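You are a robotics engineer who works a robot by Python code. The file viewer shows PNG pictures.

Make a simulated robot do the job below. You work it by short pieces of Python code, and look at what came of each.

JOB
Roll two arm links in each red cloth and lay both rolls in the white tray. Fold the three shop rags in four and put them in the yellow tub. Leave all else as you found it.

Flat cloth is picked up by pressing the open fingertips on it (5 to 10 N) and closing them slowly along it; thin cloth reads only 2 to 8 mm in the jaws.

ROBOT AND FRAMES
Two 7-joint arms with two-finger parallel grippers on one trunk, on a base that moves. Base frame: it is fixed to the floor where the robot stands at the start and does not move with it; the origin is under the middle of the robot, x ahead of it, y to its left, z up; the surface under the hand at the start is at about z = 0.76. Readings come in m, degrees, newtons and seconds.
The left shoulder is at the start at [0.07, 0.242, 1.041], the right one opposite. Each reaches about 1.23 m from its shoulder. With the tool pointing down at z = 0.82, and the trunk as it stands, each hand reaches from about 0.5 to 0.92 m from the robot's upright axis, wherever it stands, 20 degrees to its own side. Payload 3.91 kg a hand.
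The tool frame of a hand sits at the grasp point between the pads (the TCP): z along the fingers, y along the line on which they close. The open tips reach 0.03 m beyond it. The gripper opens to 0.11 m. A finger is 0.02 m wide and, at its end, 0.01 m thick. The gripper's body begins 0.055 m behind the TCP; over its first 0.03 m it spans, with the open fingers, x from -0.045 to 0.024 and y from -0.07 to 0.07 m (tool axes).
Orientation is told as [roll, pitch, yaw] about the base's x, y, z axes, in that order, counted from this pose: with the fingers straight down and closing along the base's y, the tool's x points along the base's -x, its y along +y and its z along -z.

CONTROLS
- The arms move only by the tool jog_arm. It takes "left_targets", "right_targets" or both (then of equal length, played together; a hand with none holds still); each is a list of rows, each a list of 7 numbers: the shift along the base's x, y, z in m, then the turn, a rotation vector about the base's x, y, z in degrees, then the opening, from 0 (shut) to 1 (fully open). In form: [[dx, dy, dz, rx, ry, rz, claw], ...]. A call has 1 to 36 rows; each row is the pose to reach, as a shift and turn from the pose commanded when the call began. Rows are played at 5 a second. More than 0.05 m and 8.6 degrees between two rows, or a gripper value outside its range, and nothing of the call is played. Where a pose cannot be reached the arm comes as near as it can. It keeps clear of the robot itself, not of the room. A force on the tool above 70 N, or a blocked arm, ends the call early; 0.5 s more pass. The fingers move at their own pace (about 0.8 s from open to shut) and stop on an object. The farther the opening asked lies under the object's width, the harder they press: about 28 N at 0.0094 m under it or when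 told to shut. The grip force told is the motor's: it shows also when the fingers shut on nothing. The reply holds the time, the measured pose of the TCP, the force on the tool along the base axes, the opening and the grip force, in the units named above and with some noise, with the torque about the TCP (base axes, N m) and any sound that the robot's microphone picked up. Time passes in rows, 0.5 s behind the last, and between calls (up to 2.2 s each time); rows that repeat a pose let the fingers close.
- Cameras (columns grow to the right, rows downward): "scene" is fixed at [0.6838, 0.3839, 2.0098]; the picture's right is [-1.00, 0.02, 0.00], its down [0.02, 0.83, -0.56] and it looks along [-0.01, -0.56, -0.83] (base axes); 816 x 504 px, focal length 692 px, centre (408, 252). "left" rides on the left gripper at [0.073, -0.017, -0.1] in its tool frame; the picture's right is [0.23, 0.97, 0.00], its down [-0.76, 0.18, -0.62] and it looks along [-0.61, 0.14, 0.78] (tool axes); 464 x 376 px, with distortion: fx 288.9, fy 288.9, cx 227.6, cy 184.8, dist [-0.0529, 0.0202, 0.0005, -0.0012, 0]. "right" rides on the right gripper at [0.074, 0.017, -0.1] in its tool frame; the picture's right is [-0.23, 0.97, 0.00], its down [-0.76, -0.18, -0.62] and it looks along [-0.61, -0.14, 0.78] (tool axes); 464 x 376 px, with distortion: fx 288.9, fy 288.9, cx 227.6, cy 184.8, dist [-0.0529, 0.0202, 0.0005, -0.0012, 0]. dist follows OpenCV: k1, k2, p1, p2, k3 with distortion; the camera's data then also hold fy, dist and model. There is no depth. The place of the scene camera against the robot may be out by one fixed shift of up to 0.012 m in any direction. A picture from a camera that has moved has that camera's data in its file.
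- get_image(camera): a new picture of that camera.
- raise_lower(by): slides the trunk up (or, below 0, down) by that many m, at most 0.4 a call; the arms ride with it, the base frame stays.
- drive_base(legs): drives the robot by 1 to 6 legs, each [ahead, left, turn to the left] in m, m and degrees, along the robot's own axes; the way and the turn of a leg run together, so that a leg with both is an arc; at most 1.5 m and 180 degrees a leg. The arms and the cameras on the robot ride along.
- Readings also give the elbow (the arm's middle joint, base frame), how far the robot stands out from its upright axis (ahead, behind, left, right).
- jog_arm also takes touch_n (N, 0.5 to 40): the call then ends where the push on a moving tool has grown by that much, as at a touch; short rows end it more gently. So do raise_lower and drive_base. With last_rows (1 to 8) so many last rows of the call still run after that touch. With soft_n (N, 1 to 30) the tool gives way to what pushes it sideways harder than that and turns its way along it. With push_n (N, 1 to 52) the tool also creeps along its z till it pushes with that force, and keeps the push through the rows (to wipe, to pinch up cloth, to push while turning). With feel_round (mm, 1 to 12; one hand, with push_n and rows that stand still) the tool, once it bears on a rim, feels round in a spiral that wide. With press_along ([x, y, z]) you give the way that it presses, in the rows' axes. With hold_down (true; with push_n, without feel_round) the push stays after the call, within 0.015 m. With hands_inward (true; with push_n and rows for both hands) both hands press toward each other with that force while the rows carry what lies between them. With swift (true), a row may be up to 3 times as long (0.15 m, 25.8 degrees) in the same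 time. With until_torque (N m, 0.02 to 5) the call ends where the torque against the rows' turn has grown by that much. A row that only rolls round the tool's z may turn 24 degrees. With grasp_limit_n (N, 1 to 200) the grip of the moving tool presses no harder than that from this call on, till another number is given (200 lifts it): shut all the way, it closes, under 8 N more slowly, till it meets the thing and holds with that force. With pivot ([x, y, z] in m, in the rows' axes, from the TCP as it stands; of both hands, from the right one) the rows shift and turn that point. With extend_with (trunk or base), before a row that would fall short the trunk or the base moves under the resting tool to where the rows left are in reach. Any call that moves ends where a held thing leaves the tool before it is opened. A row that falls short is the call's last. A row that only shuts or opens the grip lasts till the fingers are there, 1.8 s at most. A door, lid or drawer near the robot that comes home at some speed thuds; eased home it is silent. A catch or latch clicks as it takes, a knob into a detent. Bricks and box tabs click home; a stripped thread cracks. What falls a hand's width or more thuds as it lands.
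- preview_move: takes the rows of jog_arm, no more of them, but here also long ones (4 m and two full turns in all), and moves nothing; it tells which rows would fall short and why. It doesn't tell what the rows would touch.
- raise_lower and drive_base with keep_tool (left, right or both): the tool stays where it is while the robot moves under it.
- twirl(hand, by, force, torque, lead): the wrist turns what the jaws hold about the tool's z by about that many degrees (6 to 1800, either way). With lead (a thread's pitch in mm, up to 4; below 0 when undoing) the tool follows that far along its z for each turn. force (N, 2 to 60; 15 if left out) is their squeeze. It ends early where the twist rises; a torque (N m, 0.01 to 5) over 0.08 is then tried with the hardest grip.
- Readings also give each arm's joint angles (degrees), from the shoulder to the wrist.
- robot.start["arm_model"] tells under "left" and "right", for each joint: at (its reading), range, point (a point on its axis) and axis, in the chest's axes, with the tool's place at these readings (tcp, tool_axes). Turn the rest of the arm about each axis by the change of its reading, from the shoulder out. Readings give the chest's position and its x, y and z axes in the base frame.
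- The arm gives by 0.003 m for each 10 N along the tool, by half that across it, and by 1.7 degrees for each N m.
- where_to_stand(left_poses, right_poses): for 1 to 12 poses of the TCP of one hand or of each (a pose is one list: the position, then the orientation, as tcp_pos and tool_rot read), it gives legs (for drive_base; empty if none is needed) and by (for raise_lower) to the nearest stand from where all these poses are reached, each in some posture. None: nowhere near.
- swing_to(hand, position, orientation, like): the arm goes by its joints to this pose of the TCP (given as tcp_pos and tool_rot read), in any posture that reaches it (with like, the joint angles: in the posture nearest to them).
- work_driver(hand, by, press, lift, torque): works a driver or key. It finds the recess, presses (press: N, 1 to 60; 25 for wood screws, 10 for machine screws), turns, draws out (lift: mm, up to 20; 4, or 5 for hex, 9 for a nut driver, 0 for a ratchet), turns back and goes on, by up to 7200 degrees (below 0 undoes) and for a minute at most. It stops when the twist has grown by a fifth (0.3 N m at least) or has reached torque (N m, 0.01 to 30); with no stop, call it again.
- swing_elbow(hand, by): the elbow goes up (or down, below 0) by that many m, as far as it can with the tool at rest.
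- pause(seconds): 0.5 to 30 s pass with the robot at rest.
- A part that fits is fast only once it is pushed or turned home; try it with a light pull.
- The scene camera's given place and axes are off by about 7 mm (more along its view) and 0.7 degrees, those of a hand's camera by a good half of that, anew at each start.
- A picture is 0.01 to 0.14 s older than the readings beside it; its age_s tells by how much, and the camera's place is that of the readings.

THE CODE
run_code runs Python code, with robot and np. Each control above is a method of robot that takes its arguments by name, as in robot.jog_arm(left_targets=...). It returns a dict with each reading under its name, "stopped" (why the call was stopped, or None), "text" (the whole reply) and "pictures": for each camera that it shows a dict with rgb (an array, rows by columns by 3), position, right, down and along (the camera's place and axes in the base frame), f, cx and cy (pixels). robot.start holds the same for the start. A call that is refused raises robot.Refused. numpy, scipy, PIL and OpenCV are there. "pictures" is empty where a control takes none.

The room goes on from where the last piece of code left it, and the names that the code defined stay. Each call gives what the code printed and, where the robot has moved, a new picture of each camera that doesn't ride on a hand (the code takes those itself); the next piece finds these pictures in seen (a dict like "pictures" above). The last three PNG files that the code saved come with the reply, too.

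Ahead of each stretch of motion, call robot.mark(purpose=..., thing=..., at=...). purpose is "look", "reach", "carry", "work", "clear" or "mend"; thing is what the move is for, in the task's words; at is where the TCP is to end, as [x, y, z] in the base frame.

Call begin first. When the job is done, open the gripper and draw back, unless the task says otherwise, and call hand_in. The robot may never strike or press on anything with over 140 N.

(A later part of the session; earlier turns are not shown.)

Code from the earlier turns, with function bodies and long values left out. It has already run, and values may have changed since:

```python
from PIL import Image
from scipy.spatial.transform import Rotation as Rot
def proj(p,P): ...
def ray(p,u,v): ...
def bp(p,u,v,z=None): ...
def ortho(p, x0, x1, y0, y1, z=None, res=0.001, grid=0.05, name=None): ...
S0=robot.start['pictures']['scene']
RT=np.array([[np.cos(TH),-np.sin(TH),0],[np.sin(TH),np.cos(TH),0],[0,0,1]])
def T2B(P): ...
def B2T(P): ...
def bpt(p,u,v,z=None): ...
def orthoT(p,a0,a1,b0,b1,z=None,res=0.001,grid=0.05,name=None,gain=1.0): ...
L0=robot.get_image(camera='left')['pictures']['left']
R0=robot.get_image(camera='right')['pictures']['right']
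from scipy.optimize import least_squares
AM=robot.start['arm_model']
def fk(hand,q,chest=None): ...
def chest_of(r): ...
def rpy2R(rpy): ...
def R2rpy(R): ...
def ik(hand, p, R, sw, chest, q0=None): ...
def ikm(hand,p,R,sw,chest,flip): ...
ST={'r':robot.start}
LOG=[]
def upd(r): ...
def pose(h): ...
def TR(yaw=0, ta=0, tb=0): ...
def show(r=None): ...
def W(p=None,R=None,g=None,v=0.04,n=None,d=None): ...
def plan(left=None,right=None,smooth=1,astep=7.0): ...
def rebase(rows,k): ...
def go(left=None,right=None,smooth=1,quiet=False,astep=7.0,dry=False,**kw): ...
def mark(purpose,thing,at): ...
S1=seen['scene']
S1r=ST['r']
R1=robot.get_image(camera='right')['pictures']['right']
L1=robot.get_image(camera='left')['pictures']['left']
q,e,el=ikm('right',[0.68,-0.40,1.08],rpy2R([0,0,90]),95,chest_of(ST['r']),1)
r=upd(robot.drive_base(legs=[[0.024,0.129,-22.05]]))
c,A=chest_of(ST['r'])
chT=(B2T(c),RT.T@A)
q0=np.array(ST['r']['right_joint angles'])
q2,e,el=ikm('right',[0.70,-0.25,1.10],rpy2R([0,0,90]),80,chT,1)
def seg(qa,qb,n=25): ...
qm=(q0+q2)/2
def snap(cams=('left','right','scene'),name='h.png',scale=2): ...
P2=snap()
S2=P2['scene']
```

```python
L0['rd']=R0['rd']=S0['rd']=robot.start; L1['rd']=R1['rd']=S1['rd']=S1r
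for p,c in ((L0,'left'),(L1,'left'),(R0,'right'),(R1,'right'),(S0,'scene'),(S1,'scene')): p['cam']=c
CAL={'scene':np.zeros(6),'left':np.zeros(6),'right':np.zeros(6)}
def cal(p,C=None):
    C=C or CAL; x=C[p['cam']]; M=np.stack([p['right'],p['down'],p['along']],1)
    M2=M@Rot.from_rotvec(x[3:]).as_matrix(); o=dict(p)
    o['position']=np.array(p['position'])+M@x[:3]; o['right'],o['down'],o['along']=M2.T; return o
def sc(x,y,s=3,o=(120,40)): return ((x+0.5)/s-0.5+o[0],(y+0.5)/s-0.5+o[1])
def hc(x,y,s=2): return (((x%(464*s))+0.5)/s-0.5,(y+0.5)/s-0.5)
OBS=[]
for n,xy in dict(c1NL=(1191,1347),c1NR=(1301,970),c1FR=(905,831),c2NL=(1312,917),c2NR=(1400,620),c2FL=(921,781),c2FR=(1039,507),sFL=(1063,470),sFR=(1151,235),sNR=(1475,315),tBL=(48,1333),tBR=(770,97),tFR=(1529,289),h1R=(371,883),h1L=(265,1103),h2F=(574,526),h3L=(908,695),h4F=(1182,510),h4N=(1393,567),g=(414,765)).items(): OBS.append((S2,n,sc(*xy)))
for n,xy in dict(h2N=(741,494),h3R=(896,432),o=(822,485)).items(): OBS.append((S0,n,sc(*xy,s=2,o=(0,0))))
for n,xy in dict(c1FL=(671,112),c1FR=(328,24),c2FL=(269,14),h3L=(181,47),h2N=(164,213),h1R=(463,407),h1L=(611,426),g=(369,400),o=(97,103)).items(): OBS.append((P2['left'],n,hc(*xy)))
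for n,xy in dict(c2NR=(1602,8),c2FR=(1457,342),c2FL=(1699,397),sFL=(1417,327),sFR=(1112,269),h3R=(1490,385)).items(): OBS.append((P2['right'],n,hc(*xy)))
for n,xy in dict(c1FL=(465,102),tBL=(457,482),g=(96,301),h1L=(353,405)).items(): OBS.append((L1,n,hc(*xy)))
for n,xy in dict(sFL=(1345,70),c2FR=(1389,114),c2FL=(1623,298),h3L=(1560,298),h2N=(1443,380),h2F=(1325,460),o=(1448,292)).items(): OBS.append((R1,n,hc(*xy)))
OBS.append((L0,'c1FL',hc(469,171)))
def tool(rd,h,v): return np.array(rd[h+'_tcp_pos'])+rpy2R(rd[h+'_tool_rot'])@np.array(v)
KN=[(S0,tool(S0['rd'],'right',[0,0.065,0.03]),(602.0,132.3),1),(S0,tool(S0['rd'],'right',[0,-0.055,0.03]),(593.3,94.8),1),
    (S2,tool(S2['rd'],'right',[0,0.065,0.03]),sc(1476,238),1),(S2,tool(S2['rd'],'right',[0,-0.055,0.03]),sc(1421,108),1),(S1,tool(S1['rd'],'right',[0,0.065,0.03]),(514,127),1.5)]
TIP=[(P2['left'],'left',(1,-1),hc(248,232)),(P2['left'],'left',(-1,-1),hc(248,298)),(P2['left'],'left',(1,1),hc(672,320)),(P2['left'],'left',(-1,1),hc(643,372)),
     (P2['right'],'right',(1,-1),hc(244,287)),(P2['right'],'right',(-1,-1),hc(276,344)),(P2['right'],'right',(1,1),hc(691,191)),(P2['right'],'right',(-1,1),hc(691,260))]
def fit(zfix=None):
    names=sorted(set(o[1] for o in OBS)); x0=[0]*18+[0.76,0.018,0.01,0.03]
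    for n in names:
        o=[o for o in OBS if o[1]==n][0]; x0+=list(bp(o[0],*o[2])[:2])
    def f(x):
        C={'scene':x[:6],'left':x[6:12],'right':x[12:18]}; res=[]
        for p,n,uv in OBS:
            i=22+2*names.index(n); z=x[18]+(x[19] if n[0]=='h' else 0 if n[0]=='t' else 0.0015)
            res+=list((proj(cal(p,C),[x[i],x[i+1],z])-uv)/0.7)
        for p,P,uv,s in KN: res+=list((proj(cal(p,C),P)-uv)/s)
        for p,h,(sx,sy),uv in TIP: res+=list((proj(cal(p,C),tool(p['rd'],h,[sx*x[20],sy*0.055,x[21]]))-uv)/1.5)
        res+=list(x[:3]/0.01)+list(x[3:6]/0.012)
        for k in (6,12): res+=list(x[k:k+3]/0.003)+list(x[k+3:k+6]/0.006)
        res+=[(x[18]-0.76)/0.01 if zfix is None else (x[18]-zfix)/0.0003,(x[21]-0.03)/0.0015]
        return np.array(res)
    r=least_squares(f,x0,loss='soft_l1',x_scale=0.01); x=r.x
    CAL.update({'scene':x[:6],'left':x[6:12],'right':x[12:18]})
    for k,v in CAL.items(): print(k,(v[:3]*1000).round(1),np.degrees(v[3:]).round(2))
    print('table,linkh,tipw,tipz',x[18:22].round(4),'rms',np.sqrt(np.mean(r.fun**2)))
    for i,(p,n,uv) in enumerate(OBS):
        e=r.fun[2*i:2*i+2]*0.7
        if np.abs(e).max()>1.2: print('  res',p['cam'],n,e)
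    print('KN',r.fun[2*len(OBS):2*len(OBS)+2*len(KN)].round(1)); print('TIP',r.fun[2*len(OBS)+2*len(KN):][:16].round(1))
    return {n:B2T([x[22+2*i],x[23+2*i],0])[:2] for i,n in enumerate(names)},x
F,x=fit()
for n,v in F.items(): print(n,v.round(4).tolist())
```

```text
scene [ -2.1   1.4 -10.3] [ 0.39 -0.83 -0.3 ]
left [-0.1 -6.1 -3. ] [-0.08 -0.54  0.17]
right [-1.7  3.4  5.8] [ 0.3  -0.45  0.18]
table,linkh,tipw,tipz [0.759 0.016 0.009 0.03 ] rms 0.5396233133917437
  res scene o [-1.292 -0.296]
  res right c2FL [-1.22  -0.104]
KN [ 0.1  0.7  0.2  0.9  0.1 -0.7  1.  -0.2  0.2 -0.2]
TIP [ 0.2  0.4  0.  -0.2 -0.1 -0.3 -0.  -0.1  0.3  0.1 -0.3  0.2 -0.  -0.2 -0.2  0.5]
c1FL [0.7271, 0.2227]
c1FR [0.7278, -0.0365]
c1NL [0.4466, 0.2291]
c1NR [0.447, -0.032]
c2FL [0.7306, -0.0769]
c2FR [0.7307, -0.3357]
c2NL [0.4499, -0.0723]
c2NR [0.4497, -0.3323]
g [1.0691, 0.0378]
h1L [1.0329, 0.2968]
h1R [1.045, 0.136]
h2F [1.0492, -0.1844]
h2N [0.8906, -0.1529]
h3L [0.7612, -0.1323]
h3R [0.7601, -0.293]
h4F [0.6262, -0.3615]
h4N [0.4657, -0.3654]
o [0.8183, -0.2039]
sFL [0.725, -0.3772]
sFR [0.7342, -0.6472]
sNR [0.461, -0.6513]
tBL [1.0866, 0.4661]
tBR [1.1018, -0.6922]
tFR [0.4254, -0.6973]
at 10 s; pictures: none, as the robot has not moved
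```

```python
TZ=0.759
def B(p,u,v,z=None): return bpt(cal(p),u,v,z)
def O(p,*a,**k): return orthoT(cal(p),*a,**k)
Image.fromarray(np.clip(L1['rgb'][130:300,280:464]*1.8,0,255).astype(np.uint8)).resize((920,850),Image.LANCZOS).save('z.png')
for z in (0,0.08,0.1): print(z,B(L1,*hc(612,333),z),B(L1,*hc(928,530),z),B(P2['left'],*hc(858,290),z),'| right wall top',B(S2,*sc(1420,722),z),B(S2,*sc(1590,770),z),'bot',B(S2,*sc(1410,763),z))
for z in (0.85,0.9,0.95,1.0,1.05): print('corner',z,B(S2,*sc(763,0),z))
for z in (0.77,0.78,0.79):
    print('tray',z,B(P2['left'],*hc(412,320),z),B(L1,*hc(152,222),z),B(P2['left'],*hc(857,208),z),B(L1,*hc(611,260),z),B(P2['left'],*hc(465,97),z),B(S2,*sc(555,838),z),B(S2,*sc(310,1283),z))
for z in (0.81,0.82,0.83):
    print('tub',z,B(S2,*sc(1130,180),z),B(S2,*sc(1055,357),z),B(S2,*sc(724,268),z),B(S2,*sc(815,103),z),B(P2['right'],*hc(1357,388),z),B(R1,*hc(1250,85),z))
O(S2,0.4,1.12,-0.72,0.48,name='o.png')
def cost(qm):
    c=0
    for a,b in ((q0,qm),(qm,q2)):
        dev,sink,lo,hi,_=seg(a,b,13)
        c+=100*max(0,dev-0.15)**2+100*max(0,-0.60-lo[1])**2+100*max(0,hi[0]-0.98)**2+100*max(0,0.95-lo[2])**2+100*max(0,-sink-0.02)**2+100*max(0,hi[1]-0.08)**2+0.02*np.sum(np.radians(b-a)**2)
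    return c
from scipy.optimize import minimize
lim=np.array(AM['right']['range'])
res=minimize(cost,[80,15,10,70,70,-20,10],method='L-BFGS-B',bounds=[(l+6,h-6) for l,h in lim],options=dict(maxiter=60,eps=0.1))
qm=res.x; print(qm,res.fun,seg(q0,qm),seg(qm,q2),sep='\n')
```

```text
0 [1.108 0.969 0.   ] [ 2.983 -0.212  0.   ] [1.124 1.169 0.   ] | right wall top [ 0.371 -0.775  0.   ] [ 0.179 -0.78   0.   ] bot [ 0.37  -0.717  0.   ]
0.08 [1.078 0.915 0.08 ] [ 2.829 -0.188  0.08 ] [1.093 1.095 0.08 ] | right wall top [ 0.376 -0.72   0.08 ] [ 0.192 -0.725  0.08 ] bot [ 0.374 -0.664  0.08 ]
0.1 [1.07  0.902 0.1  ] [ 2.791 -0.182  0.1  ] [1.085 1.077 0.1  ] | right wall top [ 0.377 -0.706  0.1  ] [ 0.195 -0.711  0.1  ] bot [ 0.376 -0.651  0.1  ]
corner 0.85 [ 1.111 -0.709  0.85 ]
corner 0.9 [ 1.084 -0.652  0.9  ]
corner 0.95 [ 1.058 -0.595  0.95 ]
corner 1.0 [ 1.031 -0.539  1.   ]
corner 1.05 [ 1.005 -0.482  1.05 ]
tray 0.77 [0.953 0.065 0.77 ] [0.952 0.06  0.77 ] [0.758 0.404 0.77 ] [0.758 0.4   0.77 ] [0.751 0.067 0.77 ] [0.947 0.059 0.77 ] [0.951 0.385 0.77 ]
tray 0.78 [0.946 0.064 0.78 ] [0.945 0.062 0.78 ] [0.755 0.396 0.78 ] [0.755 0.395 0.78 ] [0.749 0.067 0.78 ] [0.943 0.063 0.78 ] [0.948 0.387 0.78 ]
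tray 0.79 [0.939 0.064 0.79 ] [0.938 0.064 0.79 ] [0.753 0.388 0.79 ] [0.753 0.389 0.79 ] [0.747 0.066 0.79 ] [0.94  0.068 0.79 ] [0.944 0.389 0.79 ]
tub 0.81 [ 0.759 -0.651  0.81 ] [ 0.756 -0.443  0.81 ] [ 1.034 -0.44   0.81 ] [ 1.038 -0.646  0.81 ] [ 0.768 -0.421  0.81 ] [ 0.758 -0.423  0.81 ]
tub 0.82 [ 0.757 -0.64   0.82 ] [ 0.754 -0.435  0.82 ] [ 1.029 -0.431  0.82 ] [ 1.034 -0.635  0.82 ] [ 0.76  -0.422  0.82 ] [ 0.755 -0.423  0.82 ]
tub 0.83 [ 0.755 -0.63   0.83 ] [ 0.752 -0.426  0.83 ] [ 1.025 -0.423  0.83 ] [ 1.029 -0.625  0.83 ] [ 0.752 -0.424  0.83 ] [ 0.752 -0.422  0.83 ]
[142.397 -17.     69.068  57.758  62.368   7.565  10.016]
2.2435689056390578
(np.float64(0.24600681081282086), np.float64(0.0), array([ 0.382, -0.654,  1.11 ]), array([0.613, 0.018, 2.148]), array([ 0.561, -0.383,  2.148]))
(np.float64(0.23517762933194677), np.float64(0.0), array([ 0.331, -0.578,  1.1  ]), array([0.776, 0.018, 2.148]), array([ 0.7 , -0.25,  1.1 ]))
at 10 s; pictures: z.png, o.png
```

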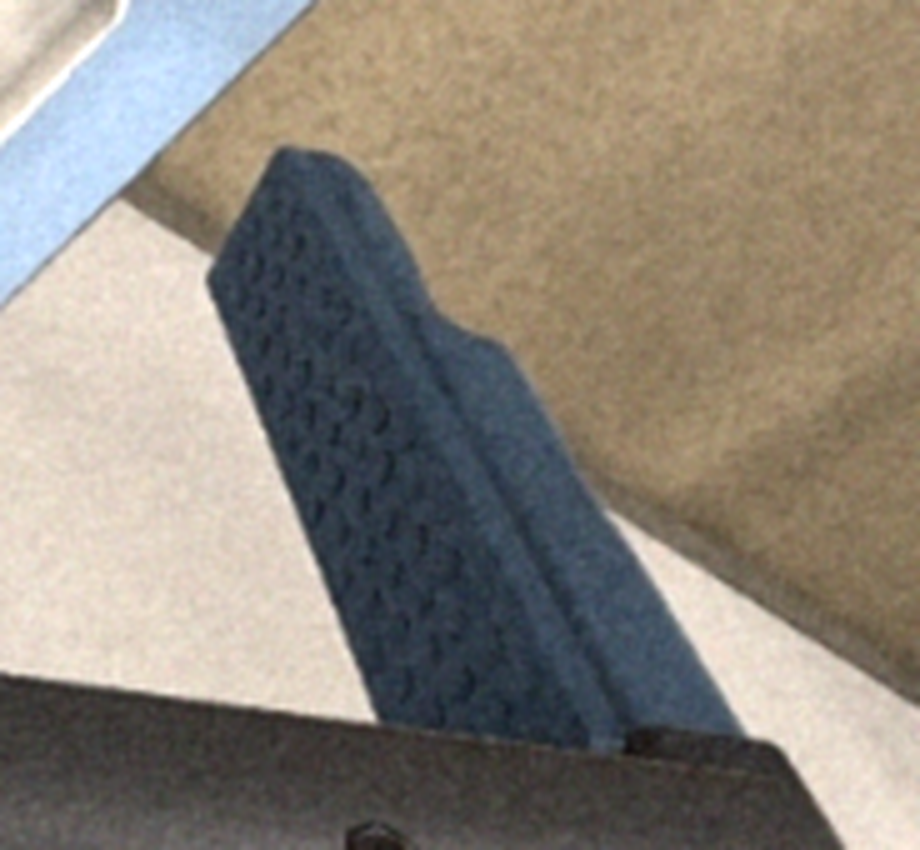

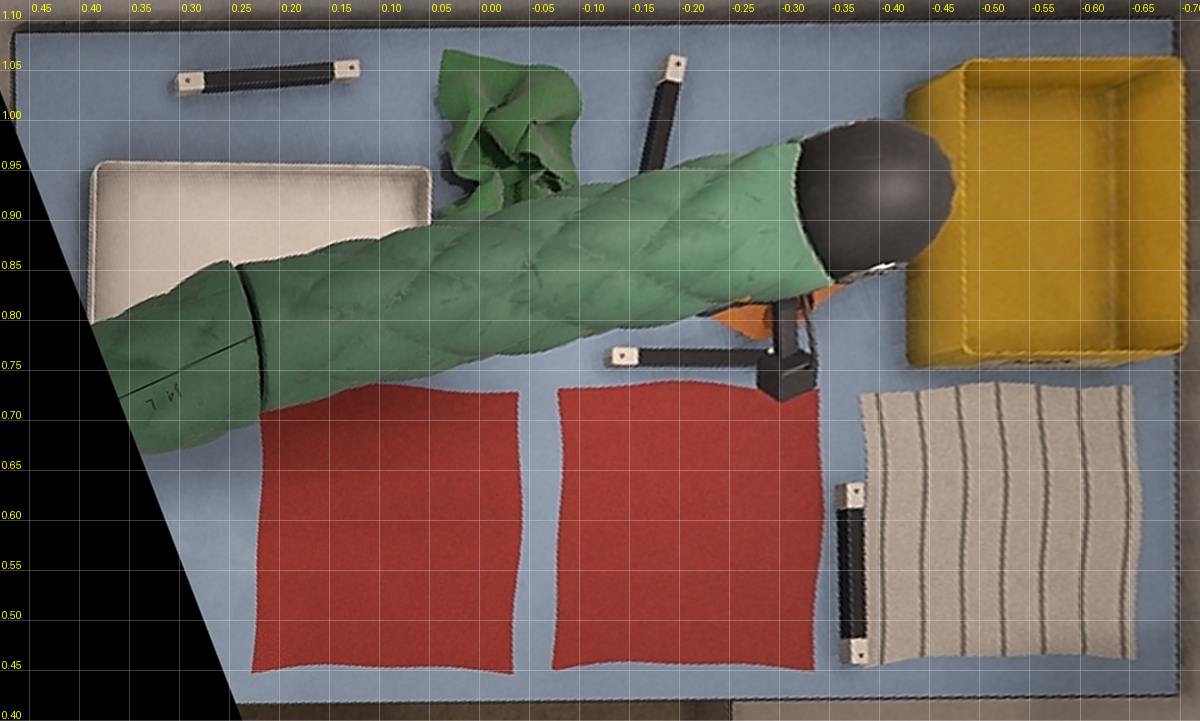

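```python
mark('reach','arm link',[1.015,0.216,0.885])
wp=[W([1.015,0.216,0.885],TR(94.3,12),0.045)]
go(left=wp,dry=True)
r=go(left=wp)
P3=snap()
O(P3['left'],0.9,1.12,0.08,0.36,z=TZ+0.017,res=0.0003,grid=0.02,name='l.png',gain=1.3)
def try_swing(p,rpy,sw,flip):
    c,A=chest_of(ST['r']); chT=(B2T(c),RT.T@A)
    q,e,el=ikm('right',p,rpy2R(rpy),sw,chT,flip)
    if e>0.002: print('no ik',p,sw,flip); return False
    mark('reach','arm link',p)
    try:
        r=upd(robot.swing_to(hand='right',position=[float(x) for x in T2B(p)],orientation=[float(x) for x in R2rpy(RT@rpy2R(rpy))],like=[float(x) for x in q])); show(); return True
    except robot.Refused as ex: print('refused',p,sw,flip,q.round(0),ex); return False
for p,sw in (([0.85,-0.17,1.0],75),([0.88,-0.17,1.2],90),([0.88,-0.2,1.35],100)):
    if try_swing(p,[0,0,11],sw,1): break
```

```text
15 rows; every row is in reach
t 14.2 stopped: None | sound: []
  L [1.0138, 0.2167, 0.8861] rpy [-12.1   0.9  94.3] F [-0.3 -0.  -0.2] w 0.0449 gf 0.0 el [0.58 0.54 1.12] q [  82   22  -88   66 -106   77  -40]
  R [0.5126, -0.4607, 1.1026] rpy [ 0.   0.1 28.4] F [ 0.  -0.1  0. ] w 0.1099 gf 0.1 el [ 0.45 -0.04  1.57] q [137 -10 121 123  54  54  64]
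refused [0.85, -0.17, 1.0] 75 1 [  75.   46.  -68.   91.   80. -101.   31.] it found no way there; nothing moved
refused [0.88, -0.17, 1.2] 90 1 [ 105.   43.  -91.   82.   99. -100.   28.] it found no way there; nothing moved
refused [0.88, -0.2, 1.35] 100 1 [ 122.   39. -106.   72.  112. -102.   20.] it found no way there; nothing moved
at 14 s; pictures: scene, h.png, l.png
```

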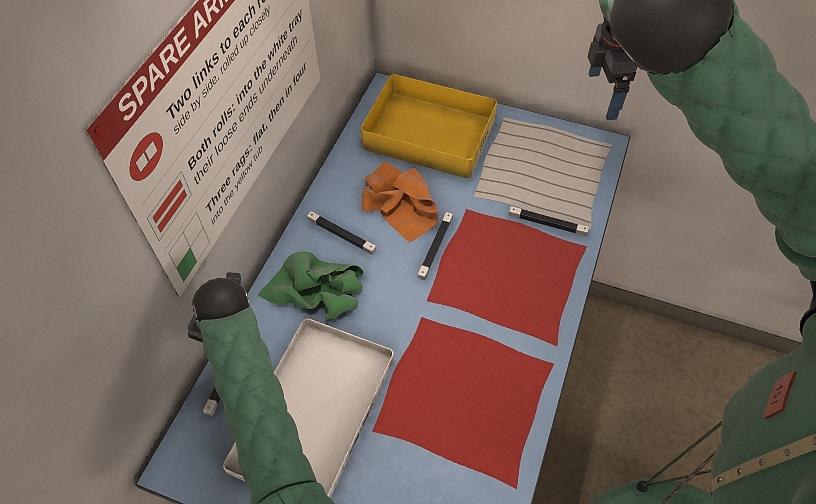

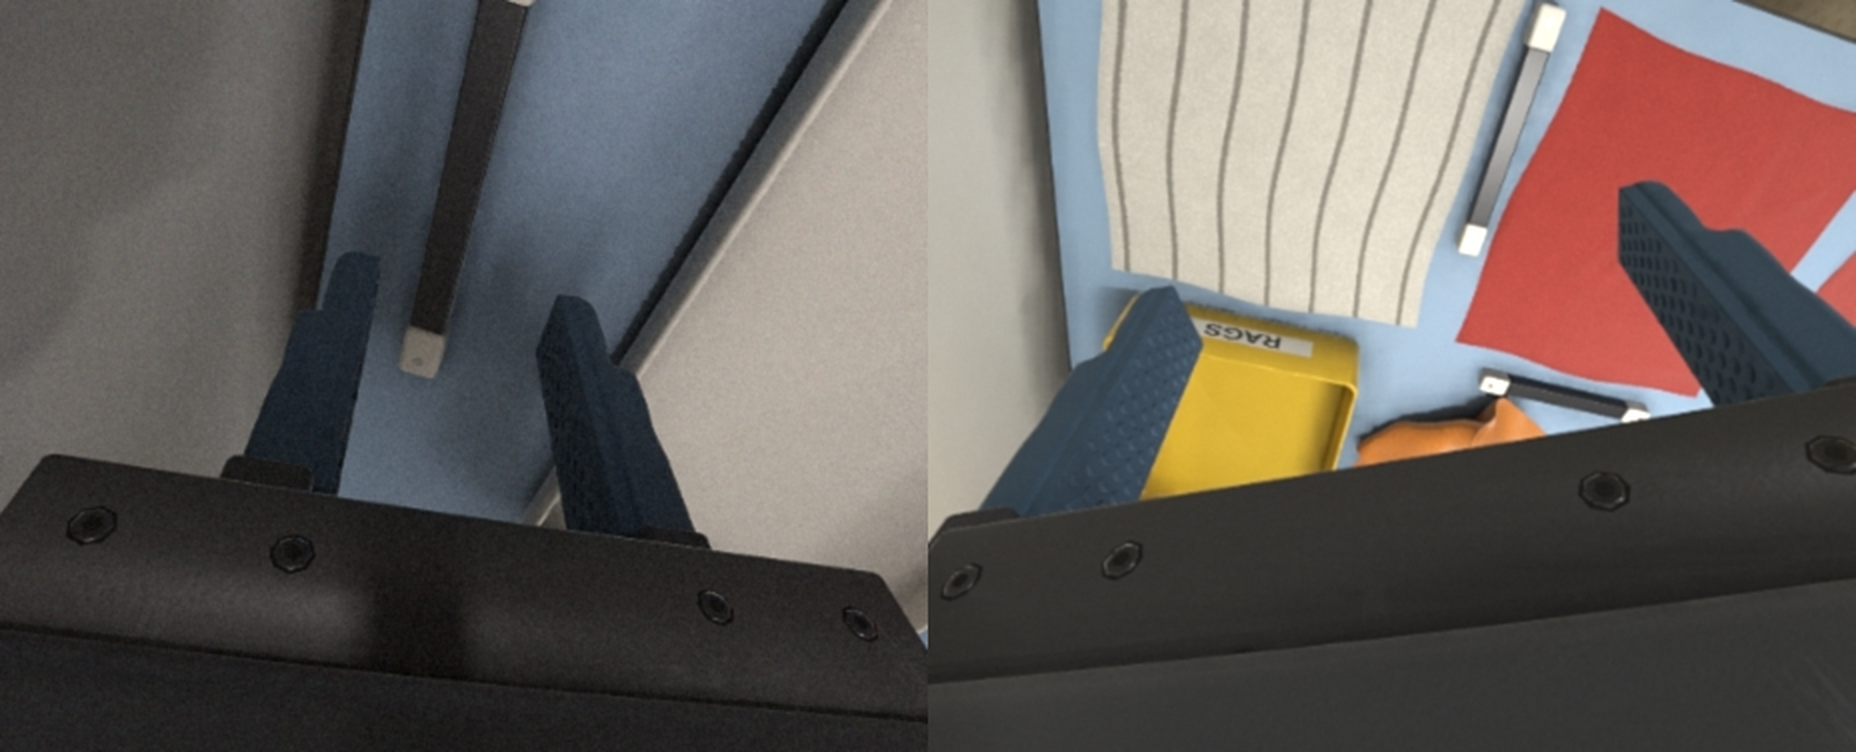

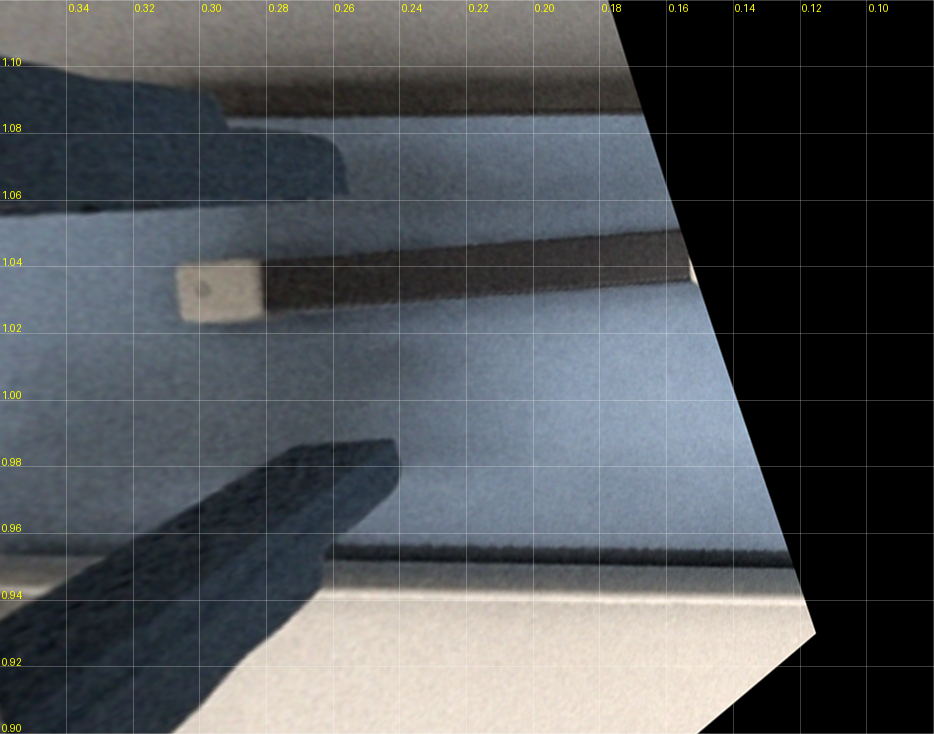

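```python
import time
c,A=chest_of(ST['r']); chT=(B2T(c),RT.T@A); q0=np.array(ST['r']['right_joint angles'])
def fkv(hand,Q,chest):
    m=AM[hand]; n=len(Q); R=np.tile(np.eye(3),(n,1,1)); t=np.zeros((n,3)); pts=[]
    for i in range(7):
        p=np.array(m['point'][i]); ax=np.array(m['axis'][i]); ax=ax/np.linalg.norm(ax)
        pts.append(R@p+t)
        Ri=Rot.from_rotvec(np.radians(Q[:,i]-m['at'][i])[:,None]*ax).as_matrix()
        t=np.einsum('nij,nj->ni',R,p-Ri@p)+t; R=R@Ri
    tcp=R@np.array(m['tcp'])+t; c,A=chest
    return tcp@A.T+c, A@R@np.array(m['tool_axes']).T, np.stack(pts,1)@A.T+c
def segres(a,b,n=15):
    T,R,P=fkv('right',a+(b-a)*np.linspace(0,1,n)[:,None],chT)
    s,e=T[0],T[-1]; u=np.clip((T-s)@(e-s)/((e-s)@(e-s)+1e-9),0,1); dev=np.linalg.norm(T-(s+u[:,None]*(e-s)),axis=1)
    allp=np.concatenate([T,P[:,3],P[:,5]])
    h=lambda x:np.maximum(0,x)
    return np.r_[20*h(dev-0.16),20*h(min(s[2],e[2])-0.02-T[:,2]),20*h(-0.60-allp[:,1]),20*h(allp[:,0]-0.98),20*h(0.93-allp[:,2]),20*h(allp[:,1]-0.12),5*h(allp[:,2]-1.8),0.2*np.radians(b-a)],dev.max(),allp.min(0),allp.max(0)
rng=np.random.default_rng(0); BEST={}
qe,_,_=ikm('right',[0.88,-0.17,1.0],rpy2R([0,0,11]),70,chT,1)
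t0=time.time()
for k in (1,2):
    best=None
    for it in range(8):
        x0=np.concatenate([q0+(qe-q0)*(i+1)/(k+1)+rng.normal(0,20,7)-np.array([15,10,0,30,0,0,0]) for i in range(k)]+[qe])
        lo=np.tile(lim[:,0]+6,k+1); hi=np.tile(lim[:,1]-6,k+1); x0=np.clip(x0,lo+1,hi-1)
        def f(x):
            Q=[q0]+list(x.reshape(-1,7)); T,R,P=fkv('right',Q[-1][None],chT)
            return np.concatenate([segres(Q[i],Q[i+1])[0] for i in range(k+1)]+[2*(T[0]-[0.88,-0.17,1.05]),0.5*Rot.from_matrix(R[0]@rpy2R([0,0,11]).T).as_rotvec(),[0.05*max(0,Q[-1][2]+50),0.05*max(0,Q[-1][5]+60)]])
        r=least_squares(f,x0,bounds=(lo,hi),x_scale=30,max_nfev=40)
        if best is None or r.cost<best.cost: best=r
        if time.time()-t0>25*k: break
    Q=[q0]+list(best.x.reshape(-1,7)); BEST[k]=Q; print(k,best.cost)
    for i in range(k+1): 
        T,R,P=fkv('right',Q[i+1][None],chT); print('  ',Q[i+1].round(0),segres(Q[i],Q[i+1],40)[1:],'tcp',T[0],'z',R[0][:,2],'el',P[0,3])
```

```text
1 0.4670375015109809
   [122. -17.  87.  52.   9.  41.  48.] (np.float64(0.16221300443740214), array([ 0.45 , -0.605,  1.11 ]), array([0.915, 0.016, 1.73 ])) tcp [ 0.915 -0.427  1.73 ] z [ 0.229 -0.97   0.077] el [0.518 0.016 1.473]
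   [  54.   31.  -45.  102.   32. -109.   32.] (np.float64(0.1643078666033812), array([ 0.473, -0.56 ,  0.934]), array([0.983, 0.016, 1.814])) tcp [ 0.858 -0.073  0.977] z [ 0.427 -0.238 -0.873] el [ 0.473 -0.366  0.934]
2 0.15286988663611722
   [ 95. -17.  50. 138.  50.   8.  53.] (np.float64(0.1591274029331687), array([ 0.203, -0.601,  1.11 ]), array([0.593, 0.023, 1.574])) tcp [ 0.203 -0.483  1.516] z [-0.633 -0.736  0.239] el [0.593 0.023 1.261]
   [ 76.  15.   4. 115.  60. -51.  42.] (np.float64(0.1609501923593716), array([ 0.203, -0.483,  1.1  ]), array([0.614, 0.023, 1.788])) tcp [ 0.613 -0.132  1.728] z [0.444 0.572 0.69 ] el [ 0.585 -0.254  1.1  ]
   [  66.   42.  -50.   93.   69. -103.   31.] (np.float64(0.16037555174790225), array([ 0.466, -0.449,  1.045]), array([ 0.887, -0.024,  1.728])) tcp [ 0.871 -0.159  1.048] z [ 0.17   0.074 -0.983] el [ 0.466 -0.449  1.045]
at 14 s; pictures: none, as the robot has not moved
```

```python
def swing_q(q):
    p,R,_=fk('right',q,chest_of(ST['r']))
    p=p+np.array([0.005,0,-0.005])
    try:
        r=upd(robot.swing_to(hand='right',position=[float(x) for x in p],orientation=[float(x) for x in R2rpy(R)],like=[float(x) for x in q])); show(); return True
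    except robot.Refused as ex: print('refused',q.round(0),ex); return False
mark('reach','arm link',[0.86,-0.08,0.98])
ok=swing_q(BEST[1][1])
if ok and not ST['r']['stopped']:
    qa=np.array(ST['r']['right_joint angles'])
    qb,_,_=ikm('right',[0.86,-0.14,1.02],TR(11,15),60,chT,1)
    for q in (qb,BEST[1][2]):
        s=segres(qa,q,40); print(q.round(0),s[1:])
        if s[1]<0.195 and s[2][1]>-0.62 and s[3][0]<1.0 and s[2][2]>0.9 and swing_q(q): break
```

```text
t 18.1 stopped: None | sound: []
  L [1.0138, 0.2179, 0.8863] rpy [-12.1   0.9  94.3] F [-0.4  0.1  0.1] w 0.0449 gf 0.1 el [0.58 0.54 1.12] q [  82   22  -88   66 -106   77  -40]
  R [0.9193, -0.4256, 1.7251] rpy [ 141.7   84.1 -115.5] F [0.4 0.5 0.2] w 0.1099 gf 0.1 el [0.48 0.02 1.52] q [130 -18 104  55 -14  41  60]
[  62.   41.  -48.   98.   60. -103.   31.] (np.float64(0.2980452687954017), array([ 0.459, -0.664,  1.015]), array([0.954, 0.022, 1.862]))
[  54.   31.  -45.  102.   32. -109.   32.] (np.float64(0.23560886804977055), array([ 0.473, -0.631,  0.934]), array([0.972, 0.022, 1.803]))
at 18 s; pictures: scene
```

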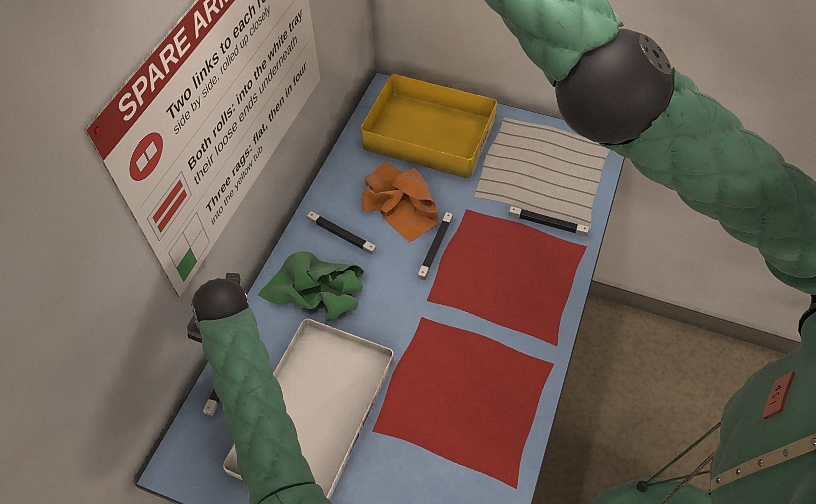

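```python
qa=np.array(ST['r']['right_joint angles'])
def opt_from(qa,k,tries=8):
    out=[]
    for it in range(tries):
        x0=np.concatenate([qa+(qe-qa)*(i+1)/(k+1)+rng.normal(0,15,7) for i in range(k+1)])
        lo=np.tile(lim[:,0]+10,k+1); hi=np.tile(lim[:,1]-10,k+1); x0=np.clip(x0,lo+1,hi-1)
        def f(x):
            Q=[qa]+list(x.reshape(-1,7)); T,R,P=fkv('right',Q[-1][None],chT)
            return np.concatenate([segres(Q[i],Q[i+1])[0] for i in range(k+1)]+[1*(T[0]-[0.88,-0.17,1.05]),0.3*Rot.from_matrix(R[0]@rpy2R([0,0,11]).T).as_rotvec(),[0.05*max(0,Q[-1][2]+40),0.05*max(0,Q[-1][5]+50)]])
        r=least_squares(f,x0,bounds=(lo,hi),x_scale=30,max_nfev=50); out.append(r)
    best=min(out,key=lambda r:r.cost); Q=[qa]+list(best.x.reshape(-1,7)); print(k,best.cost)
    for i in range(k+1): 
        T,R,P=fkv('right',Q[i+1][None],chT); print('  ',Q[i+1].round(0),segres(Q[i],Q[i+1],40)[1:],'tcp',T[0],'z',R[0][:,2],'el',P[0,3])
    return Q
QA=opt_from(qa,0); QB=opt_from(qa,1)
```

```text
0 0.36738048840199083
   [  58.   16.  -39.   98.   26. -105.   39.] (np.float64(0.1613720512897709), array([ 0.481, -0.569,  0.937]), array([0.984, 0.076, 1.805])) tcp [0.9   0.074 1.082] z [ 0.585 -0.013 -0.811] el [ 0.534 -0.233  0.937]
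1 0.1767389883024143
   [ 93.   3.  33.  76.  21. -31.  46.] (np.float64(0.14164919198246254), array([ 0.481, -0.601,  1.25 ]), array([0.902, 0.022, 1.8  ])) tcp [ 0.849 -0.466  1.797] z [ 0.628 -0.261  0.733] el [ 0.609 -0.152  1.25 ]
   [ 59.  37. -40.  94.  53. -97.  31.] (np.float64(0.1601769167391875), array([ 0.468, -0.466,  0.988]), array([ 0.98 , -0.139,  1.797])) tcp [ 0.91  -0.143  1.046] z [ 0.414  0.085 -0.906] el [ 0.468 -0.415  0.988]
at 18 s; pictures: none, as the robot has not moved
```

```python
cands=[]
for a_,b_,z_,ta,sw in [(a_,b_,z_,ta,sw) for a_ in (0.86,0.92) for b_ in (-0.06,0.0) for z_ in (1.05,1.15) for ta in (25,40) for sw in (45,60)]:
    q,e,el=ik('right',np.array([a_,b_,z_]),TR(11,ta),sw,chT,[58,16,-39,98,26,-100,39])
    if e>0.001 or q[5]<-110: continue
    s=segres(qa,q,30); cands.append((s[1],s[2],s[3],q,(a_,b_,z_,ta,sw)))
cands.sort(key=lambda c:c[0])
for c_ in cands[:8]: print(round(c_[0],3),c_[1],c_[2],c_[3].round(0),c_[4])
mark('reach','arm link',[0.9,-0.03,1.1])
for c_ in cands[:8]:
    if c_[0]<0.2 and c_[1][1]>-0.61 and c_[2][0]<1.0 and c_[1][2]>0.92 and swing_q(c_[3]): break
```

```text
0.181 [ 0.481 -0.585  0.962] [1.003 0.022 1.818] [  60.   22.  -40.   92.   39. -105.   28.] (0.92, 0.0, 1.05, 25, 45)
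0.204 [ 0.481 -0.609  0.96 ] [0.999 0.022 1.802] [  59.   26.  -38.   93.   41. -104.   25.] (0.92, -0.06, 1.05, 25, 45)
0.208 [ 0.481 -0.609  0.932] [0.991 0.022 1.799] [ 56.  24. -40.  99.  29. -95.  29.] (0.92, 0.0, 1.05, 40, 45)
0.208 [ 0.481 -0.61   0.941] [0.956 0.022 1.804] [  57.   25.  -39.  101.   40. -109.   32.] (0.86, 0.0, 1.05, 25, 45)
0.21 [ 0.481 -0.601  1.021] [0.972 0.022 1.846] [  67.   26.  -37.   91.   45. -110.   25.] (0.92, -0.06, 1.15, 25, 45)
0.214 [ 0.481 -0.602  0.991] [0.966 0.022 1.84 ] [  63.   23.  -39.   98.   33. -101.   29.] (0.92, 0.0, 1.15, 40, 45)
0.233 [ 0.481 -0.633  0.93 ] [0.986 0.022 1.78 ] [ 54.  28. -37. 100.  31. -94.  26.] (0.92, -0.06, 1.05, 40, 45)
0.234 [ 0.481 -0.635  0.939] [0.951 0.022 1.784] [  55.   29.  -36.  102.   42. -109.   29.] (0.86, -0.06, 1.05, 25, 45)
at 18 s; pictures: none, as the robot has not moved
```

```python
mark('reach','arm link',[0.92,0.0,1.05])
ok=swing_q(cands[0][3])
if not ok:
    mark('reach','arm link',[0.9,0.07,1.08]); ok=swing_q(QA[1])
```

```text
t 25.1 stopped: None | sound: []
  L [1.0139, 0.2167, 0.8863] rpy [-12.1   0.9  94.3] F [-0.4  0.4 -0.3] w 0.0449 gf 0.1 el [0.58 0.54 1.12] q [  82   22  -89   66 -105   77  -40]
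  R [0.9264, 0.0034, 1.0441] rpy [ -5.2 -24.3  12.2] F [-0.3 -0.1  0.3] w 0.1099 gf 0.0 el [ 0.53 -0.36  1.06] q [ 72  31 -60  93  54 -95  39]
at 25 s; pictures: scene
```

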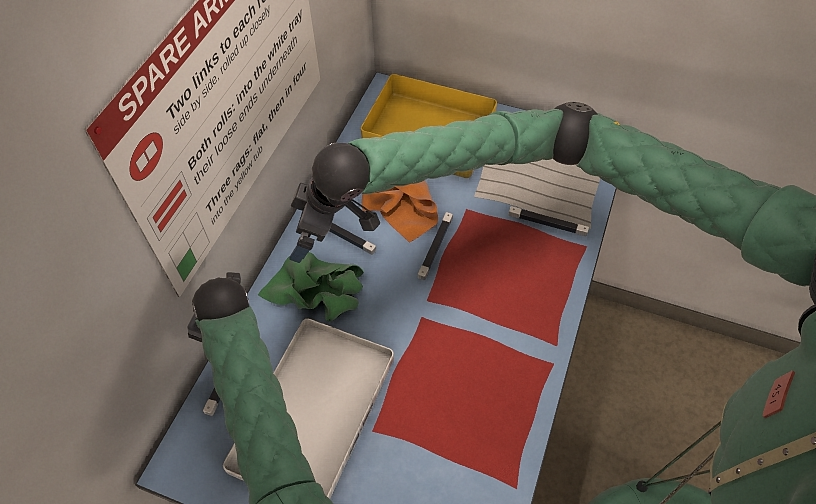

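```python
def tip(p,R): return np.array(p,float)-0.03*R[:,2]
RL=TR(94.3,12); pl=tip([1.0395,0.217,TZ+0.0085],RL)
RR=TR(-11.2)
mark('reach','arm link',pl)
r=go(left=[W(pl+[-0.004,0,0.02],RL,0.034,v=0.02),W(pl,v=0.008),W(n=1),W(g=0.0,n=4),W(n=2)],
     right=[W([0.955,-0.14,0.95],TR(-5,6),0.06),W([0.965,-0.1676,0.90],RR,0.045)],grasp_limit_n=25)
P4=snap()
O(P4['right'],0.85,1.1,-0.28,-0.06,z=TZ+0.017,res=0.0003,grid=0.02,name='r.png')
```

```text
t 29.2 stopped: None | sound: []
  L [1.0332, 0.2161, 0.7976] rpy [-11.8   0.7  94.2] F [ 0.1 -0.5  2.4] w 0.0149 gf 24.0 el [0.58 0.51 1.08] q [  78   18  -90   58 -106   72  -43]
  R [0.9646, -0.1684, 0.8996] rpy [  0.    0.  -11.2] F [-0.  -0.2  0.5] w 0.0442 gf 0.0 el [ 0.51 -0.38  1.02] q [  66   33  -57   71   64 -100   41]
at 29 s; pictures: scene, h.png, r.png
```

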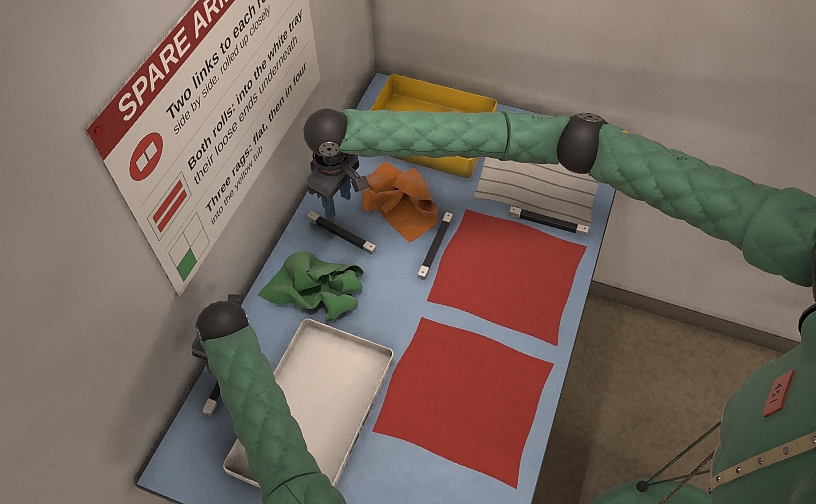

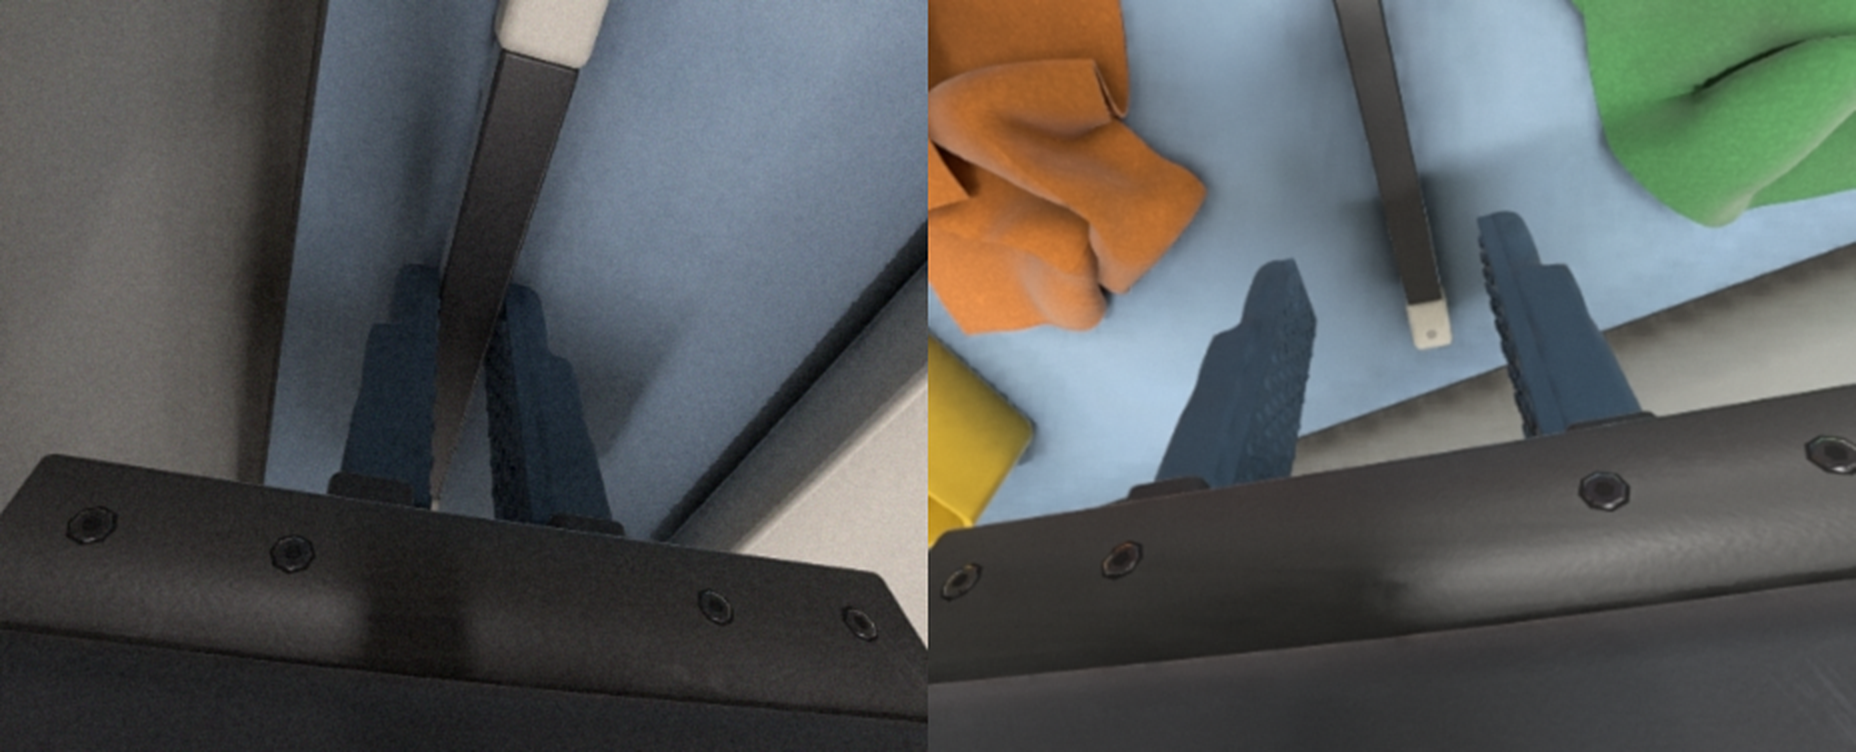

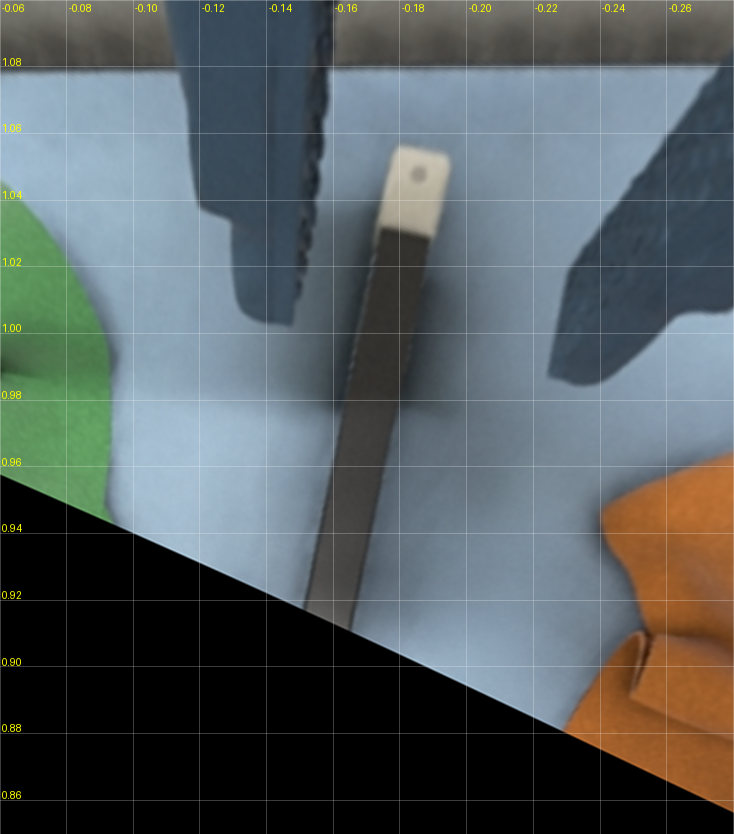

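```python
R90=TR(90)
pr=tip([0.969,-0.170,TZ+0.008],RR)
mark('carry','arm link',[0.6235,0.096,TZ+0.048])
r=go(left=[W(d=[-0.012,0,0.055],v=0.025),W([0.93,0.19,0.875],TR(93,7)),W([0.68,0.105,0.86],R90,v=0.045),W([0.6235,0.096,0.825],v=0.03),W([0.6235,0.096,TZ+0.047],v=0.012)],
     right=[W(pr+[0,0,0.05],RR,0.036),W(pr,v=0.02),W(g=0.036),W(g=0.0),W()],grasp_limit_n=25)
mark('carry','arm link',[0.6235,0.096,TZ+0.041])
r=go(left=[W(d=[0,0,-0.012],v=0.002)],smooth=0,touch_n=3)
print(r['text'])
P5=snap()
```

```text
t 33.9 stopped: None | sound: []
  L [0.6228, 0.0974, 0.8053] rpy [-0.2  0.  89.9] F [ 0.   0.  -0.4] w 0.0149 gf 23.9 el [0.55 0.59 1.06] q [  75   28  -94  113 -108   85   -3]
  R [0.9689, -0.1702, 0.797] rpy [  0.1  -0.2 -11.2] F [ 0.1 -0.2  0.6] w 0.0149 gf 23.8 el [ 0.5  -0.37  0.98] q [ 62  32 -59  66  62 -93  38]
t 35.8 stopped: stopped in row 6 (left hand): the force on the tool changed by as much as was asked; the commanded pose now lies on the row's line, as far along as the tool got | sound: []
  L [0.6237, 0.0973, 0.7966] rpy [-0.1  0.4 89.9] F [-0.2  0.1  0.8] w 0.0149 gf 24.0 el [0.55 0.59 1.05] q [  74   28  -94  113 -108   84   -4]
  R [0.9686, -0.1707, 0.797] rpy [  0.1  -0.1 -11.3] F [ 0.1 -0.1  0.5] w 0.0149 gf 23.3 el [ 0.5  -0.37  0.98] q [ 62  32 -59  66  62 -93  38]
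time: 35.8
left_tcp_pos: [0.6151, -0.1418, 0.7966]
left_tool_rot: [-0.1, 0.4, 68.0]
left_force: [-0.1, 0.2, 0.8]
left_torque: [-0.09, 0.0, 0.02]
left_grip_width: 0.0149
left_gripper_force: 24.0
left_joint angles: [74.1, 27.6, -94.5, 112.6, -108.4, 84.2, -3.7]
left_elbow: [0.727, 0.347, 1.052]
right_tcp_pos: [0.8355, -0.5189, 0.797]
right_tool_rot: [0.1, -0.1, -33.1]
right_force: [0.1, -0.1, 0.5]
right_torque: [-0.02, -0.04, 0.02]
right_grip_width: 0.0149
right_gripper_force: 23.3
right_joint angles: [61.8, 31.8, -58.6, 66.5, 61.8, -93.1, 38.3]
right_elbow: [0.325, -0.527, 0.983]
left joints allow a turn about the tool's z of: [170.0, -190.0]
trunk travel left (down, up): [-0.636, 0.304]
robot x, y, heading: [0.0457, 0.1251, -22.0]
stands out: [1.02, 0.27, 0.53, 0.6]
chest position: [0.0601, 0.117, 1.1898]
chest axes: [[0.928, -0.3725, -0.011], [0.3725, 0.928, 0.0014], [0.0097, -0.0054, 0.9999]]
stopped in row 6 (left hand): the force on the tool changed by as much as was asked; the commanded pose now lies on the row's line, as far along as the tool got
at 36 s; pictures: scene, h.png
```

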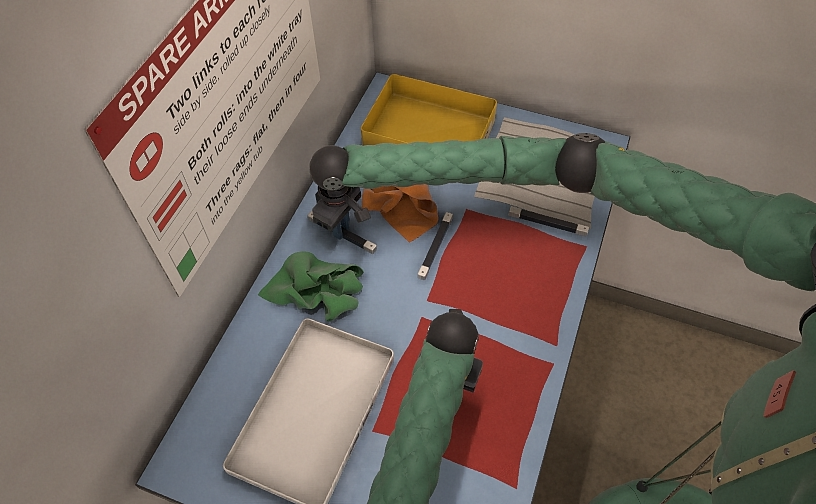

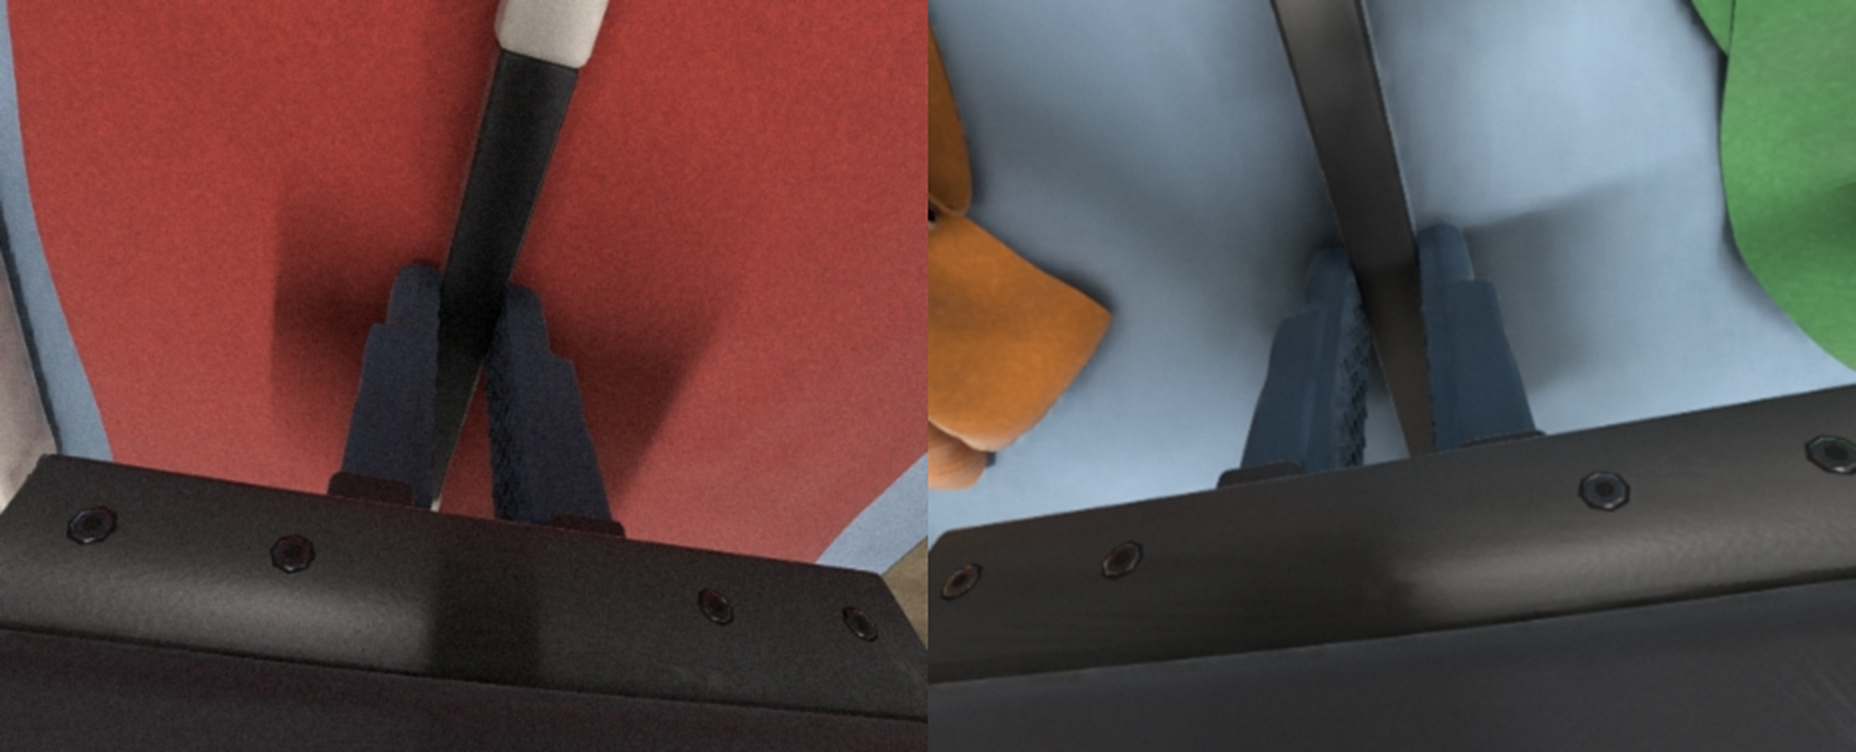

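```python
mark('carry','arm link',[0.6045,0.097,0.83])
r=go(left=[W(g=0.03,n=3),W(d=[0,0,0.05],v=0.025),W([0.69,0.27,0.90]),W(),W()],
     right=[W(d=[0,0,0.045],v=0.02),W([0.93,-0.16,0.88],TR(2)),W([0.76,-0.10,0.89],TR(45)),W([0.62,0.06,0.865],TR(85)),W([0.6045,0.097,0.83],R90,v=0.02)])
P6=snap()
O(P6['right'],0.52,0.72,-0.05,0.22,z=TZ+0.018,res=0.0003,grid=0.02,name='r.png')
```

```text
t 41.3 stopped: None | sound: []
  L [0.6894, 0.2694, 0.9002] rpy [-0.   0.3 89.9] F [-0.3 -0.  -0.3] w 0.0304 gf 0.1 el [0.48 0.73 1.12] q [ 81  44 -89 114 -99  87 -20]
  R [0.6044, 0.0978, 0.8304] rpy [-0.2  0.  89.8] F [ 0.2 -0.1  0. ] w 0.0149 gf 23.5 el [ 0.47 -0.38  0.95] q [  58   34  -73  120   65 -101  -10]
at 41 s; pictures: scene, h.png, r.png
```

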